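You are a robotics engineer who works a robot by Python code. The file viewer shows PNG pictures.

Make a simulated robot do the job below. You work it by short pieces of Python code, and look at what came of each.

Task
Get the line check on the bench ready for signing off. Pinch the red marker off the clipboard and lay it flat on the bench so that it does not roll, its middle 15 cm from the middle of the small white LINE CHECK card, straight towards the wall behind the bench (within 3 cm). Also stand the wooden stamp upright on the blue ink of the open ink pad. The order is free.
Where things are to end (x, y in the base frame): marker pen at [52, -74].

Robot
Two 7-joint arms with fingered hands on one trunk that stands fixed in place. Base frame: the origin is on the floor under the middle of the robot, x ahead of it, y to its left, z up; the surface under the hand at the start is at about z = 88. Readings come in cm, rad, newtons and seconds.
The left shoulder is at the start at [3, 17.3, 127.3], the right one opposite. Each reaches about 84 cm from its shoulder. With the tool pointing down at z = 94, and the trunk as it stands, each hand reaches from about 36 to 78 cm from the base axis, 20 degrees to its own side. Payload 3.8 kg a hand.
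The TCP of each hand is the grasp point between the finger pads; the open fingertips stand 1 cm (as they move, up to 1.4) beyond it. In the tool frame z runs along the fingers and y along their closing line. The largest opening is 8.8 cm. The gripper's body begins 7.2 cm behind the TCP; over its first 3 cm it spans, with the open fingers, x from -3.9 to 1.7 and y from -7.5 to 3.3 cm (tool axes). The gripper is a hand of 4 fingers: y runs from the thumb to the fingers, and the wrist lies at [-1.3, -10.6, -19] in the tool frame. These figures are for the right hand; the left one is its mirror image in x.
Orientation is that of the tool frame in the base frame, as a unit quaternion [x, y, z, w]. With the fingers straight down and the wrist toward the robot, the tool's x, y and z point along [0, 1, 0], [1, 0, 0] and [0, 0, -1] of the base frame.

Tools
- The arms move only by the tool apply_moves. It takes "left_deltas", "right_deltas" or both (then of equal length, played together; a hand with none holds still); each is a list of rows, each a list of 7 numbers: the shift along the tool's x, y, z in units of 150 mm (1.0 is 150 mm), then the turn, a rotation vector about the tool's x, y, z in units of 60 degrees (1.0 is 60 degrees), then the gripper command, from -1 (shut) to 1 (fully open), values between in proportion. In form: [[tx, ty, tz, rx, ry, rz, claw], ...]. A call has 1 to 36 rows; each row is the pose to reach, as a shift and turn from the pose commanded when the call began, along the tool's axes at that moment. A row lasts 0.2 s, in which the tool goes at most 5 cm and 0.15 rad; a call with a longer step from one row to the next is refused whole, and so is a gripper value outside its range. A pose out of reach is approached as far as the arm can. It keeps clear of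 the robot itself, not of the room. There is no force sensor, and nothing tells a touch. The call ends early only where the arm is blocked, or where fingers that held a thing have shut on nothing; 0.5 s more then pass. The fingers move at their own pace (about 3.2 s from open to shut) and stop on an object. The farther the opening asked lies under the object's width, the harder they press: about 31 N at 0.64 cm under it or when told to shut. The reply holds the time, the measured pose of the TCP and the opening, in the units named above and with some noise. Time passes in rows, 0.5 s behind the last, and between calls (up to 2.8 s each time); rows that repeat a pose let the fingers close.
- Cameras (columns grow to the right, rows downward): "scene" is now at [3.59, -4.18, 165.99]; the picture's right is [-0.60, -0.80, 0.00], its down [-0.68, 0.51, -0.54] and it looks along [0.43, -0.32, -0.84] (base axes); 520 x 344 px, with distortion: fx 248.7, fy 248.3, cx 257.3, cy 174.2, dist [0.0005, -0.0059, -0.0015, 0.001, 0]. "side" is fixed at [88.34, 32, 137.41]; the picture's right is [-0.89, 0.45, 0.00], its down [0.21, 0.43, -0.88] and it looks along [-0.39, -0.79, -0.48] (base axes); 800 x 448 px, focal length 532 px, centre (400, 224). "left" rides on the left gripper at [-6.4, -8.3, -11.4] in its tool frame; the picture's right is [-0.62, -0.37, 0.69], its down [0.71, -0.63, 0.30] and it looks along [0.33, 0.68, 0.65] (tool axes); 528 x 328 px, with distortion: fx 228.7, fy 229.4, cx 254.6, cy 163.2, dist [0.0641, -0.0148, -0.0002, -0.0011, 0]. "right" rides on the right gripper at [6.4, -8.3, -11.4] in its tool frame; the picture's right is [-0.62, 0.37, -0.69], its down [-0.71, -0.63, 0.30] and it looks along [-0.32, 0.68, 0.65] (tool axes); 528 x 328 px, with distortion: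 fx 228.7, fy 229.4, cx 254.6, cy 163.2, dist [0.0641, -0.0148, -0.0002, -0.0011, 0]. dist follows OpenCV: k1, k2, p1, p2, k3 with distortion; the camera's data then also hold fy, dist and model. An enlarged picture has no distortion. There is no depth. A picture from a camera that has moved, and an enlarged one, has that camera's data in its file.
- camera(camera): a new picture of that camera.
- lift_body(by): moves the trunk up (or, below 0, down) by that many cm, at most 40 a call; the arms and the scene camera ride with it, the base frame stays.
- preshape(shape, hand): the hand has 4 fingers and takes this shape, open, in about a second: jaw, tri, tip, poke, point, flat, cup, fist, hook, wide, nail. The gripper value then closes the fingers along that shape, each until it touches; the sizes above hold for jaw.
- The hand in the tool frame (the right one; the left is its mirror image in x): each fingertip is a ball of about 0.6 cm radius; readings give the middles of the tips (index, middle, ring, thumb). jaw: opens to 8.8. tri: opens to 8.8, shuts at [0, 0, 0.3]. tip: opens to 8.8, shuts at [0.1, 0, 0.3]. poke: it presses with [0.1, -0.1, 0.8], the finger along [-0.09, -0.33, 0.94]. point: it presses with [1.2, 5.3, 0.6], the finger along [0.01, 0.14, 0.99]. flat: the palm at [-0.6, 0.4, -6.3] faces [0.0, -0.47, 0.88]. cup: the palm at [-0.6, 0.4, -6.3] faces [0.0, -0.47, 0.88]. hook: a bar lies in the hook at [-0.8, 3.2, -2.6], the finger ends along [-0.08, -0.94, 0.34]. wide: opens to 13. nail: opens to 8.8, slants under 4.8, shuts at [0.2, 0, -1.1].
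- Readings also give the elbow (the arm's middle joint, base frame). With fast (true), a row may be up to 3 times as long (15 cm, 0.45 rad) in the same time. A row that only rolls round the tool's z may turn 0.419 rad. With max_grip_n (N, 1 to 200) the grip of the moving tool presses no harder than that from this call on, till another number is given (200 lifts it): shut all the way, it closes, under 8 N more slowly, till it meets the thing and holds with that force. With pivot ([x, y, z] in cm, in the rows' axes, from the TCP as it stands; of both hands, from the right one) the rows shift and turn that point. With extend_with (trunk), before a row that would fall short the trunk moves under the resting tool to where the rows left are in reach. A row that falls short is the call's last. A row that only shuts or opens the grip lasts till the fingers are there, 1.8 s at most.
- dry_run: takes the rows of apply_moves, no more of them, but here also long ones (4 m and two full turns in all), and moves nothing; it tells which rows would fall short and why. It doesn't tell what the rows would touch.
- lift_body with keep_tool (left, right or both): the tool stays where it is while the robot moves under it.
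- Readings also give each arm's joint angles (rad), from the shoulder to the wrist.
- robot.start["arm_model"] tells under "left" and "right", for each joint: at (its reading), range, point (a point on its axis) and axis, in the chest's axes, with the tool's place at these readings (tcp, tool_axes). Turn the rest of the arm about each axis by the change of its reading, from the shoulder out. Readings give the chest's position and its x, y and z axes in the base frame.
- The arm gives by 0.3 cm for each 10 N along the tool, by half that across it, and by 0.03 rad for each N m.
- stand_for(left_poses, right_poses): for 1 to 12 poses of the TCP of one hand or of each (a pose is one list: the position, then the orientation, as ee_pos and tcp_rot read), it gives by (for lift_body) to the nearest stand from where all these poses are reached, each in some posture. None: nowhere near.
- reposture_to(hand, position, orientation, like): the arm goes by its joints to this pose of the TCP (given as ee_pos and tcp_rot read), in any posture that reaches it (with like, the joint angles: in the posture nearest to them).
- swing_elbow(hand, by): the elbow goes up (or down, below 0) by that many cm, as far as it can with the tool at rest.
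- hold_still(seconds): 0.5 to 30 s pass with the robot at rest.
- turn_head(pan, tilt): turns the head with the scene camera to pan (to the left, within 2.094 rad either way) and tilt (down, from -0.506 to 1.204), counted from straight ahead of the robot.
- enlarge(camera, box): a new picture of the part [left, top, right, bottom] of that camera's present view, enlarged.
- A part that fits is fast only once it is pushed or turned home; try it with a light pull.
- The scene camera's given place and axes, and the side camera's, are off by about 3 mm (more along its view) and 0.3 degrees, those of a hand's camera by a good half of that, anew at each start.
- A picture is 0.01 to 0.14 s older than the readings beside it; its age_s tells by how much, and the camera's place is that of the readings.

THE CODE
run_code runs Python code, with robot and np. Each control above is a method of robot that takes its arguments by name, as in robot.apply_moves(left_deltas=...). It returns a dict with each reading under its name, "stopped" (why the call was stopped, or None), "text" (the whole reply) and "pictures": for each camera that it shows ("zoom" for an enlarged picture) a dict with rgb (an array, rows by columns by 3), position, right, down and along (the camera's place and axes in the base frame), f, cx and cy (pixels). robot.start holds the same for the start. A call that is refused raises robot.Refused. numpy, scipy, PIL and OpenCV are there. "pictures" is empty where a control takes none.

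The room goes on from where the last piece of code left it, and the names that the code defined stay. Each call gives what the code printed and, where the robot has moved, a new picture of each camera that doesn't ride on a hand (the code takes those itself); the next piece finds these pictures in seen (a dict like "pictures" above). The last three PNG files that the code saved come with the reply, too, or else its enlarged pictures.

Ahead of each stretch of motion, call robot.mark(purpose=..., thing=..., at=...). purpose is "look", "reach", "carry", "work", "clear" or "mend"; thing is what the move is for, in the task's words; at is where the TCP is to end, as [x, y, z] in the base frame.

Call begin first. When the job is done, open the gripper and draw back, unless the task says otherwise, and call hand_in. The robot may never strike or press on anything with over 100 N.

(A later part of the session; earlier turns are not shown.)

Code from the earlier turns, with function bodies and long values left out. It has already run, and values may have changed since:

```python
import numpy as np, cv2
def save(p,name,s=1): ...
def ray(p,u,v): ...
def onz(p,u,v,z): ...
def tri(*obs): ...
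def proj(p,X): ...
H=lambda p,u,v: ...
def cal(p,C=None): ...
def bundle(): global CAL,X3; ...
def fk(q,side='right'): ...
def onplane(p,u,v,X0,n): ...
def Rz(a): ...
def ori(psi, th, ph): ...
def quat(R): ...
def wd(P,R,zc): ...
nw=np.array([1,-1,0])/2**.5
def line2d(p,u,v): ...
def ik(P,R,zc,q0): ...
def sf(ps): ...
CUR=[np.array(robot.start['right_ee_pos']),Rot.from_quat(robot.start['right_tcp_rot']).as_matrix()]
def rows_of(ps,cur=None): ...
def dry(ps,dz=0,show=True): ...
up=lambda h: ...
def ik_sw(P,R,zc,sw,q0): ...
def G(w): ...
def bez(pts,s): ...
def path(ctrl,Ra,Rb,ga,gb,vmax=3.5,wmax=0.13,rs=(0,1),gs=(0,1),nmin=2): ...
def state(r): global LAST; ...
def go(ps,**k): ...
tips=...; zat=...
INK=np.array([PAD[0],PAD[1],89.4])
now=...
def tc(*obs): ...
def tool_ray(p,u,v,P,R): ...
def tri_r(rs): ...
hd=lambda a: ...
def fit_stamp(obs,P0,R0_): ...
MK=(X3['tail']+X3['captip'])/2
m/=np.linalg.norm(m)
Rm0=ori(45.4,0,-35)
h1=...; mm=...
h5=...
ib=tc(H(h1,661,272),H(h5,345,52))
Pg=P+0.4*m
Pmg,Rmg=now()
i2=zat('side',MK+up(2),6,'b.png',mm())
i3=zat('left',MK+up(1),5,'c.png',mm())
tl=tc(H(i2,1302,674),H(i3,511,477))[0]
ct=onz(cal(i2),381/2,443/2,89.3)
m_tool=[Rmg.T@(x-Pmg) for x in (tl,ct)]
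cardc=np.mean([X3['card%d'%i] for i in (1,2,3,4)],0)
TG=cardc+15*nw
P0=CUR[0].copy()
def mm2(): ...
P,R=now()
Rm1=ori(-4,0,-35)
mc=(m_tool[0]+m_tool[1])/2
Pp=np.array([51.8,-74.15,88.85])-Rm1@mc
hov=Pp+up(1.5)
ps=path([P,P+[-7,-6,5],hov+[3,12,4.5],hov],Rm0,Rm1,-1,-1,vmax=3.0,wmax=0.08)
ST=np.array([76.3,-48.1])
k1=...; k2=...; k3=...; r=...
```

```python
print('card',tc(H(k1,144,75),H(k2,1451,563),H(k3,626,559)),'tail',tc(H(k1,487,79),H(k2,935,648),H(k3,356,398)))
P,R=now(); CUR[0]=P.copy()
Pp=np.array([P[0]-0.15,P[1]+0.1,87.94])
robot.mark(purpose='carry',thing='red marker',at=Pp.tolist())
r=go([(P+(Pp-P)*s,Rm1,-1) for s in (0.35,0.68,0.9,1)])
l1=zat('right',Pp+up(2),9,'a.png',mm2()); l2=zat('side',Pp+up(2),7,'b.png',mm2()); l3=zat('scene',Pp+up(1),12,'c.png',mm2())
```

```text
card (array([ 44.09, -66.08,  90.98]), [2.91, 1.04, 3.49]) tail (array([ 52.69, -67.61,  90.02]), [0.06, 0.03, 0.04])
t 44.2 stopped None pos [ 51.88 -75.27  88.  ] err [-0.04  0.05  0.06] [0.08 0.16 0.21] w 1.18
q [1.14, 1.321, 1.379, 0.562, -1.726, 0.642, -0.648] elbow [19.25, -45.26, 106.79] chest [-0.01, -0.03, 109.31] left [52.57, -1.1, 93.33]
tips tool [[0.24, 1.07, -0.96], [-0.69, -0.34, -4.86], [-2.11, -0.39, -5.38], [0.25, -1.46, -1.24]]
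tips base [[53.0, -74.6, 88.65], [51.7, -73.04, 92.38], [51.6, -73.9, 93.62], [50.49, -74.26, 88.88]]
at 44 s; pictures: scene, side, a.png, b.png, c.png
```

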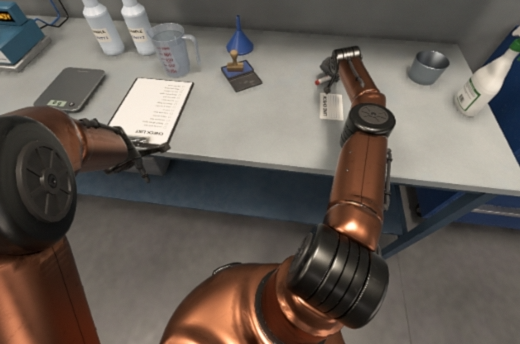

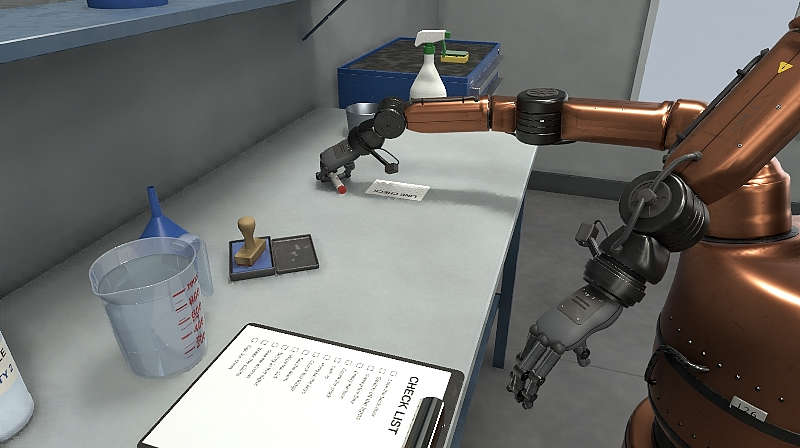

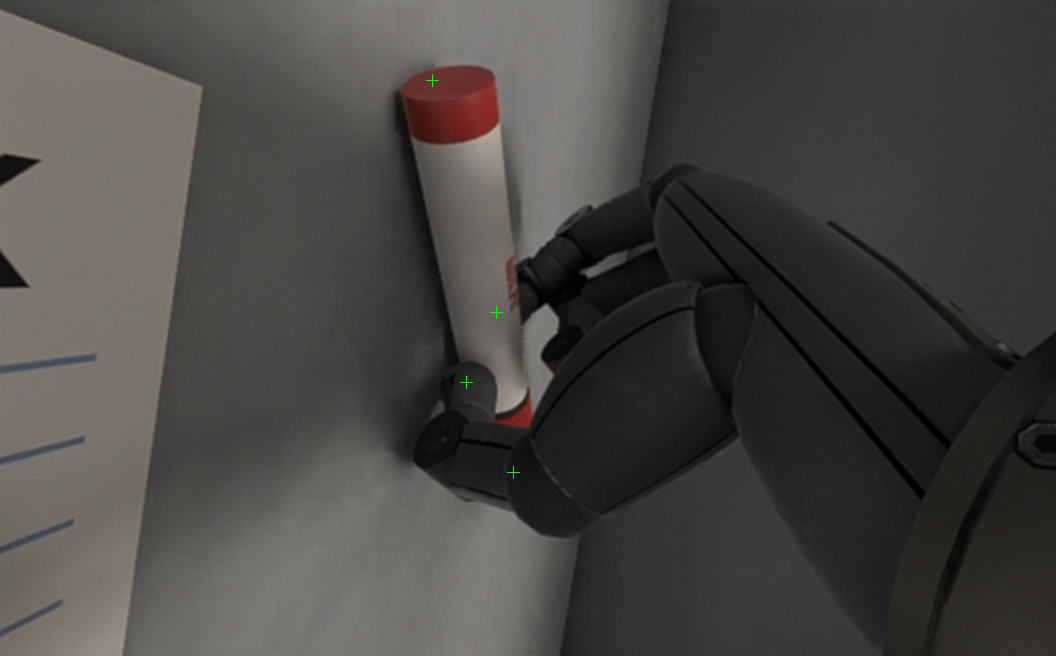

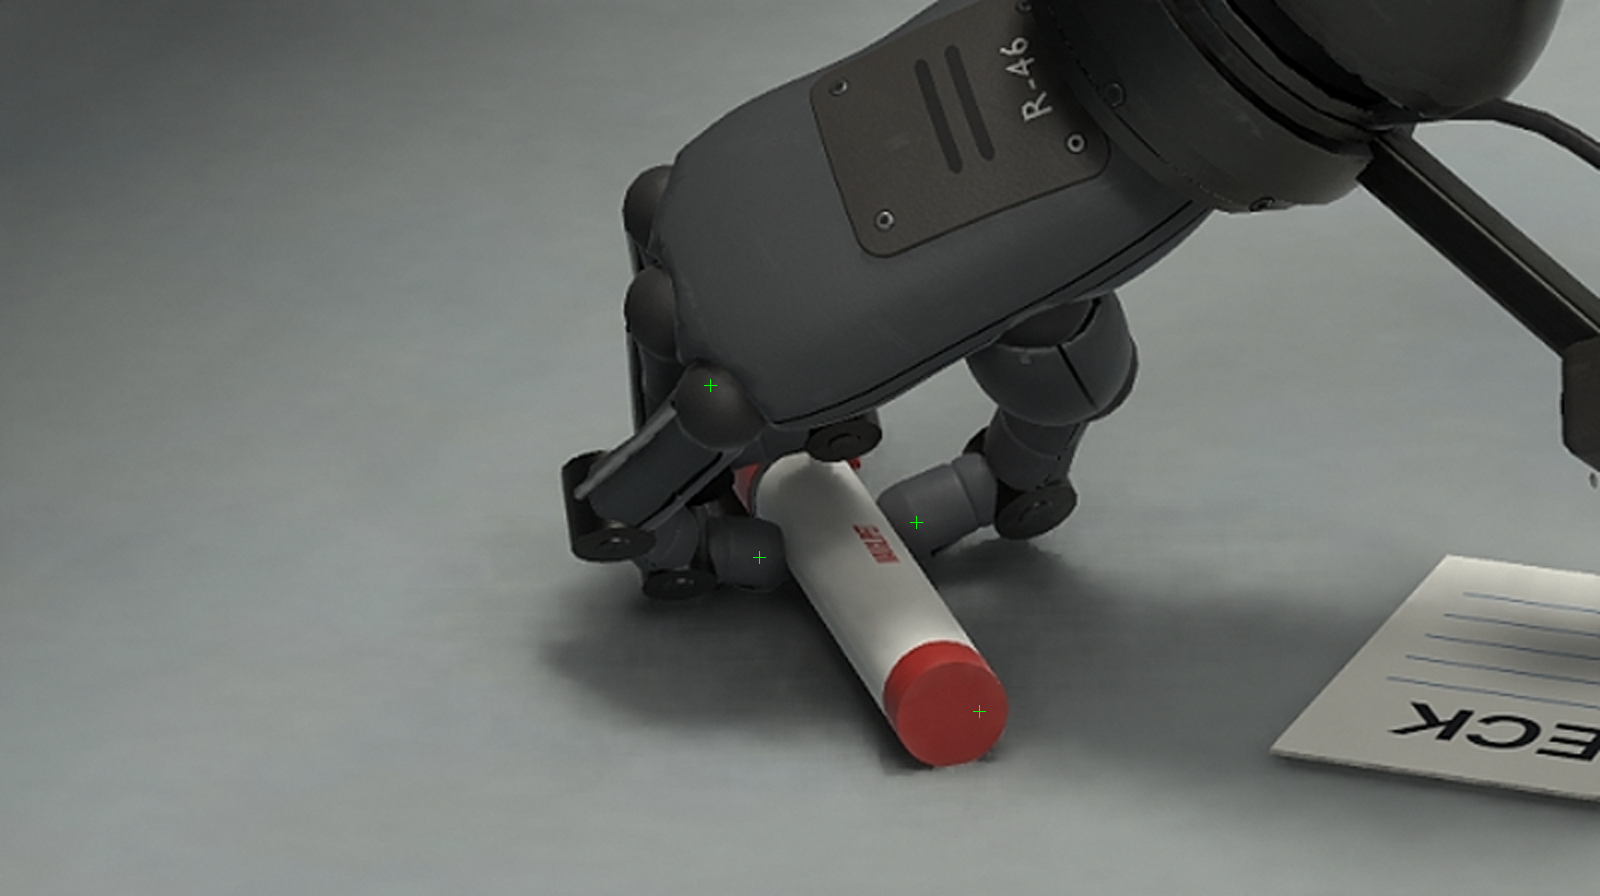

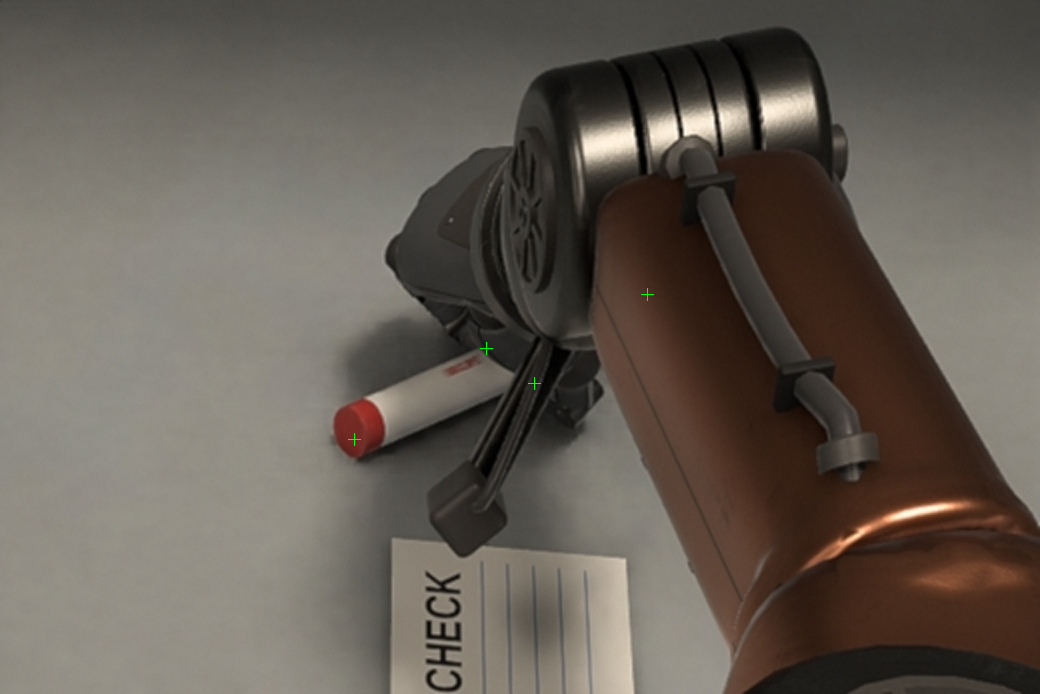

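```python
P0=CUR[0].copy(); end=P0+np.array([-8,8,15.])
robot.mark(purpose='clear',thing='red marker',at=end.tolist())
ps=[(P0,Rm1,G(1.9)),(P0,Rm1,G(3.0)),(P0+up(0.7),Rm1,G(3.0)),(P0+up(1.7),Rm1,G(3.0))]
ps+=path([P0+up(1.7),P0+up(10),end],Rm1,Rm1,G(3.0),1,vmax=3.0,gs=(0.05,0.7))
r=go(ps)
MT=np.array([51.8,-74.2,88.85])
n2=zat('side',MT,8,'b.png',[MT]); n3=zat('scene',MT,12,'c.png',[MT]); n1=zat('right',MT,12,'a.png',[MT])
```

```text
t 47.8 stopped None pos [ 43.64 -67.33 102.83] err [-0.28 -0.01 -0.11] [0.08 0.16 0.21] w 7.64
q [1.632, 0.918, 1.538, 1.459, -1.808, 0.852, -0.103] elbow [5.01, -48.34, 118.67] chest [0.0, -0.1, 109.18] left [52.56, -1.1, 93.33]
tips tool [[-0.03, 4.92, 0.16], [-0.79, -0.33, -3.96], [-2.11, -0.58, -4.71], [0.0, -4.95, 0.07]]
tips base [[48.54, -67.77, 102.7], [43.43, -65.69, 106.53], [43.14, -66.33, 107.9], [38.7, -67.04, 102.79]]
at 50 s; pictures: scene, side, b.png, c.png, a.png
```

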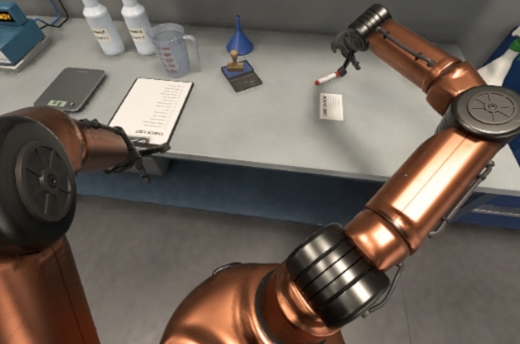

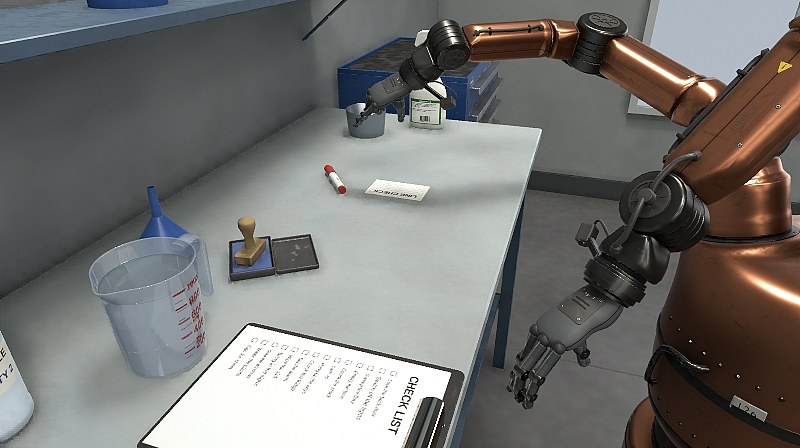

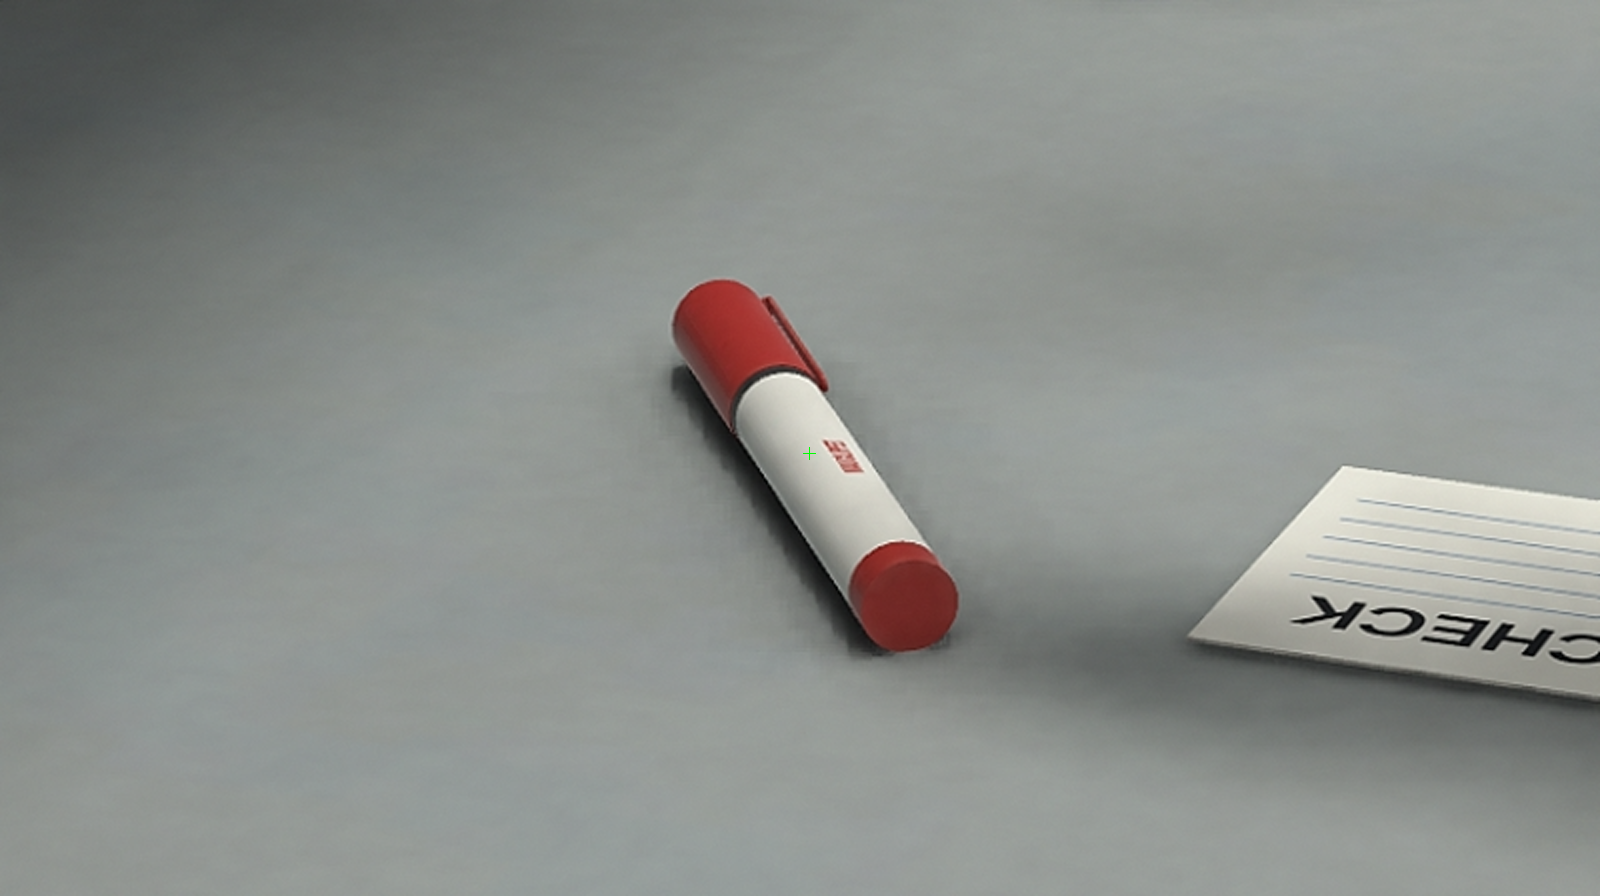

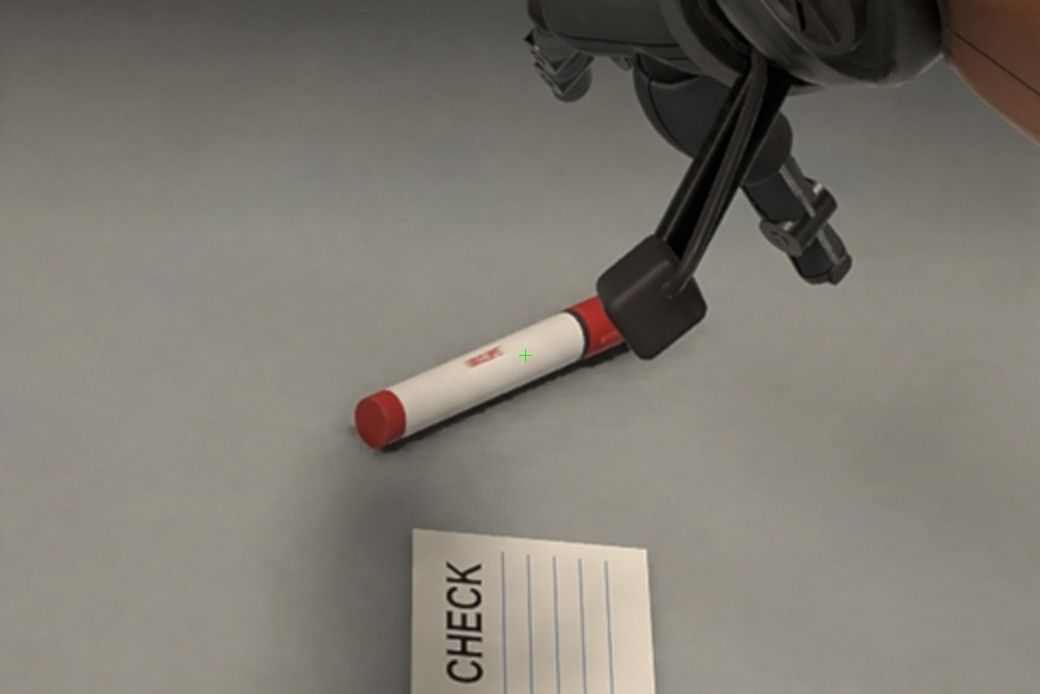

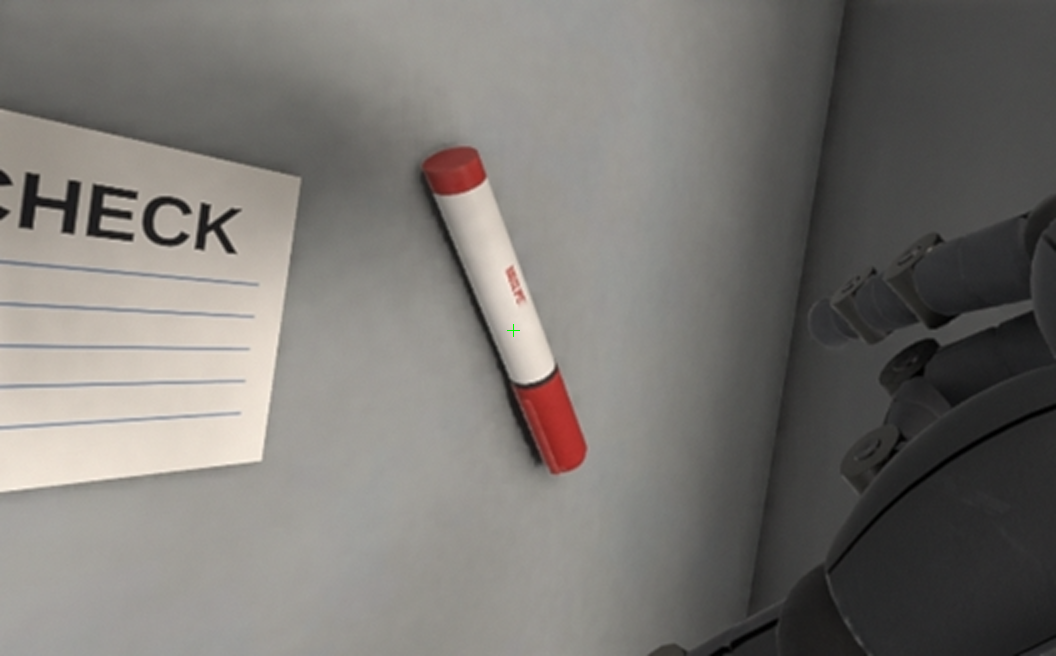

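```python
tl=tc(H(n1,450,158),H(n2,909,605),H(n3,372,423))[0]; ct=tc(H(n1,566,461),H(n2,718,320))[0]
mid=(tl+ct)/2; print(tl,ct,mid,'towards wall',(mid-cardc)@nw,'sideways',(mid-cardc)@hd(45))
robot.hold_still(seconds=3)
o2=zat('side',MT,8,'a.png',[MT]); o3=zat('scene',INK+up(2),8,'b.png'); o4=zat('side',INK+up(3),7.5,'c.png')
```

```text
[ 52.52 -67.48  88.82] [ 51.12 -81.    88.84] [ 51.82 -74.24  88.83] towards wall 15.088827052504978 sideways 0.1063037375391623
at 57 s; pictures: scene, side, a.png, b.png, c.png
```

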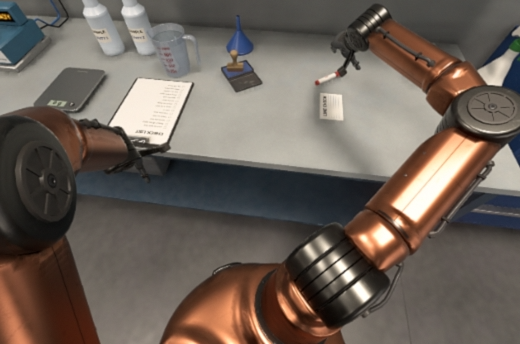

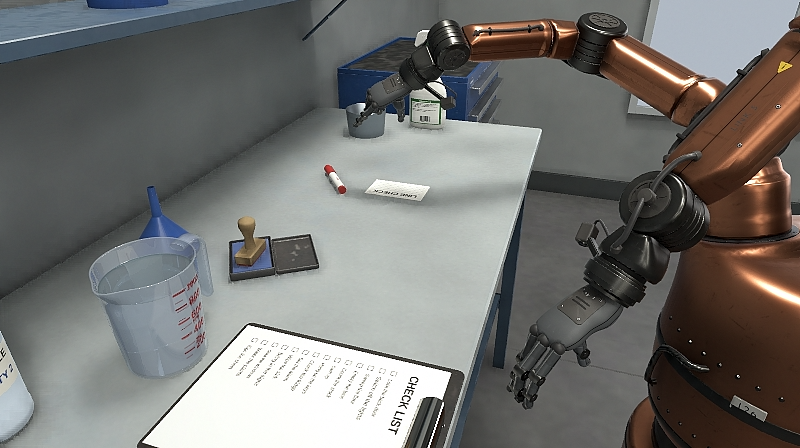

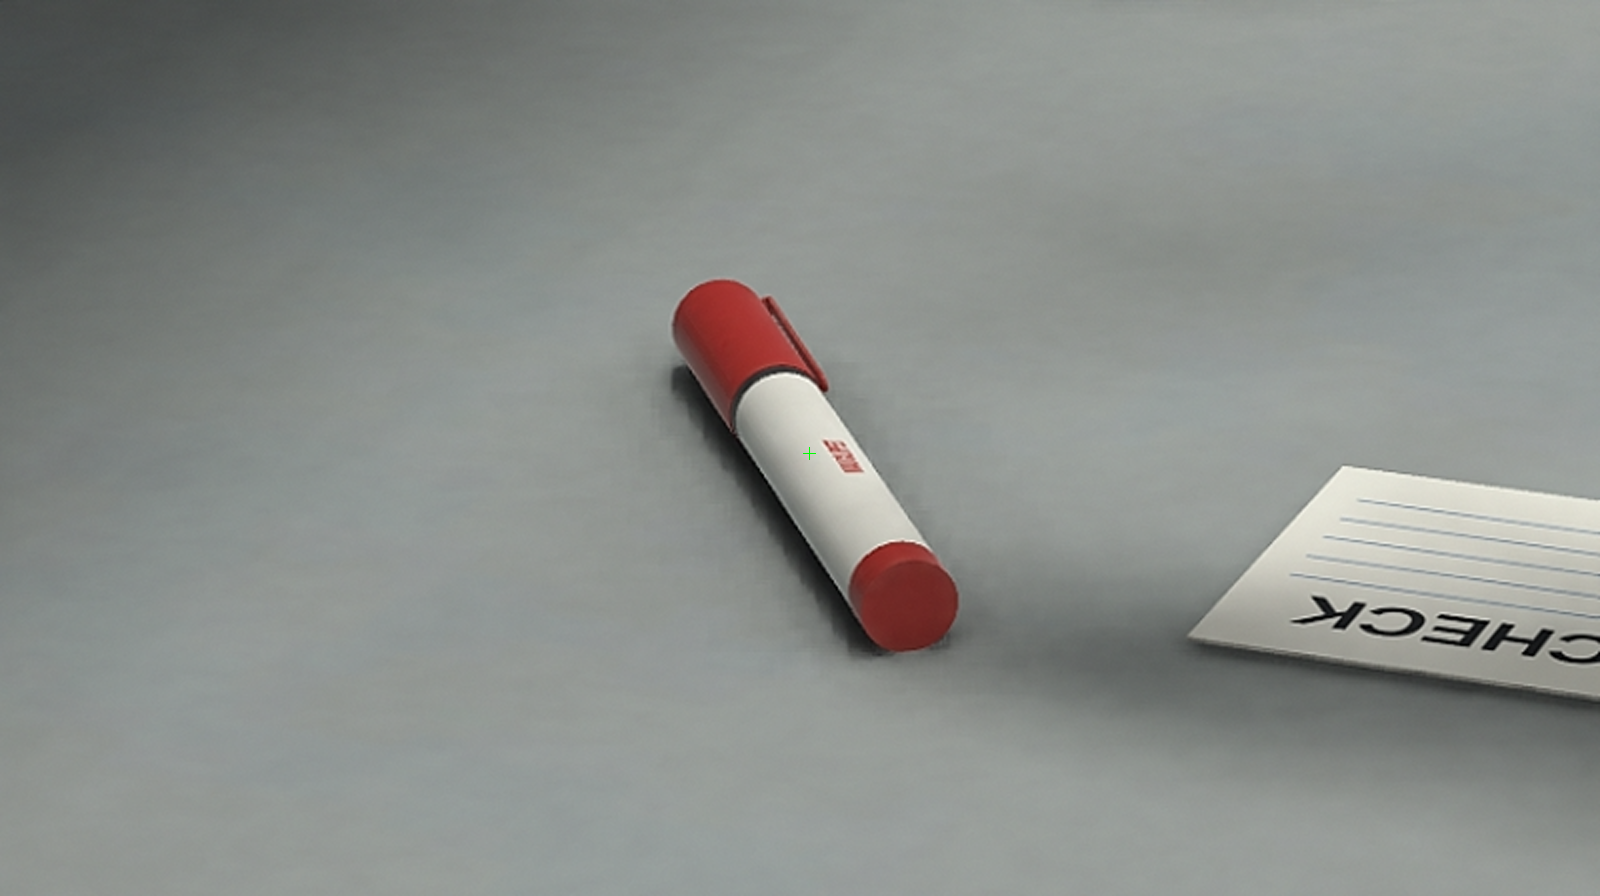

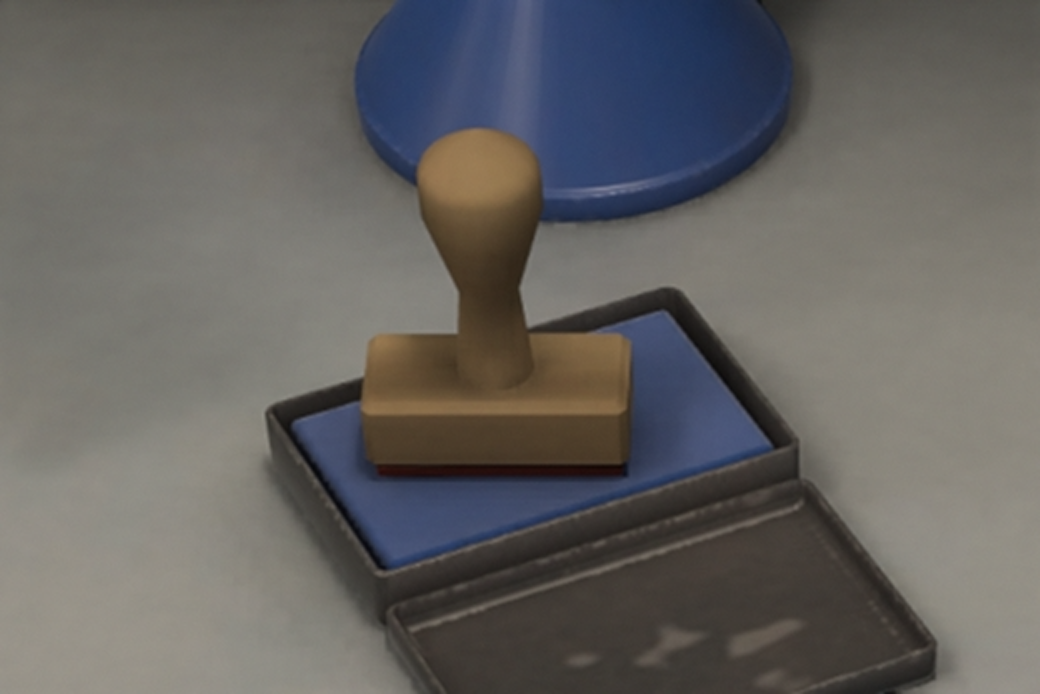

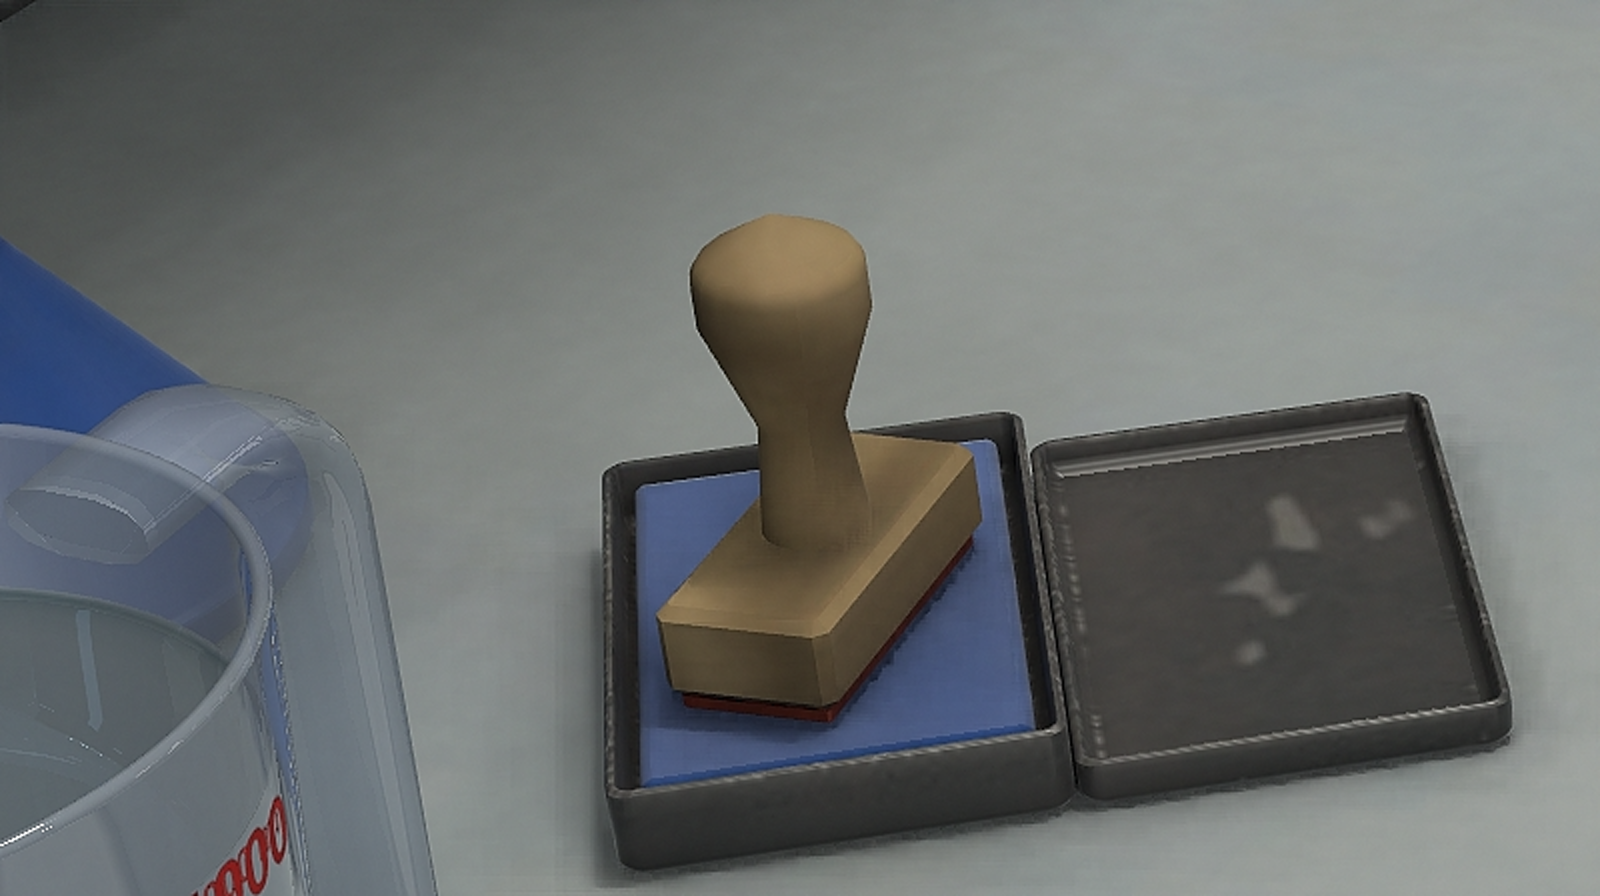

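Request:
hand_in()

```text
Handed in.
```

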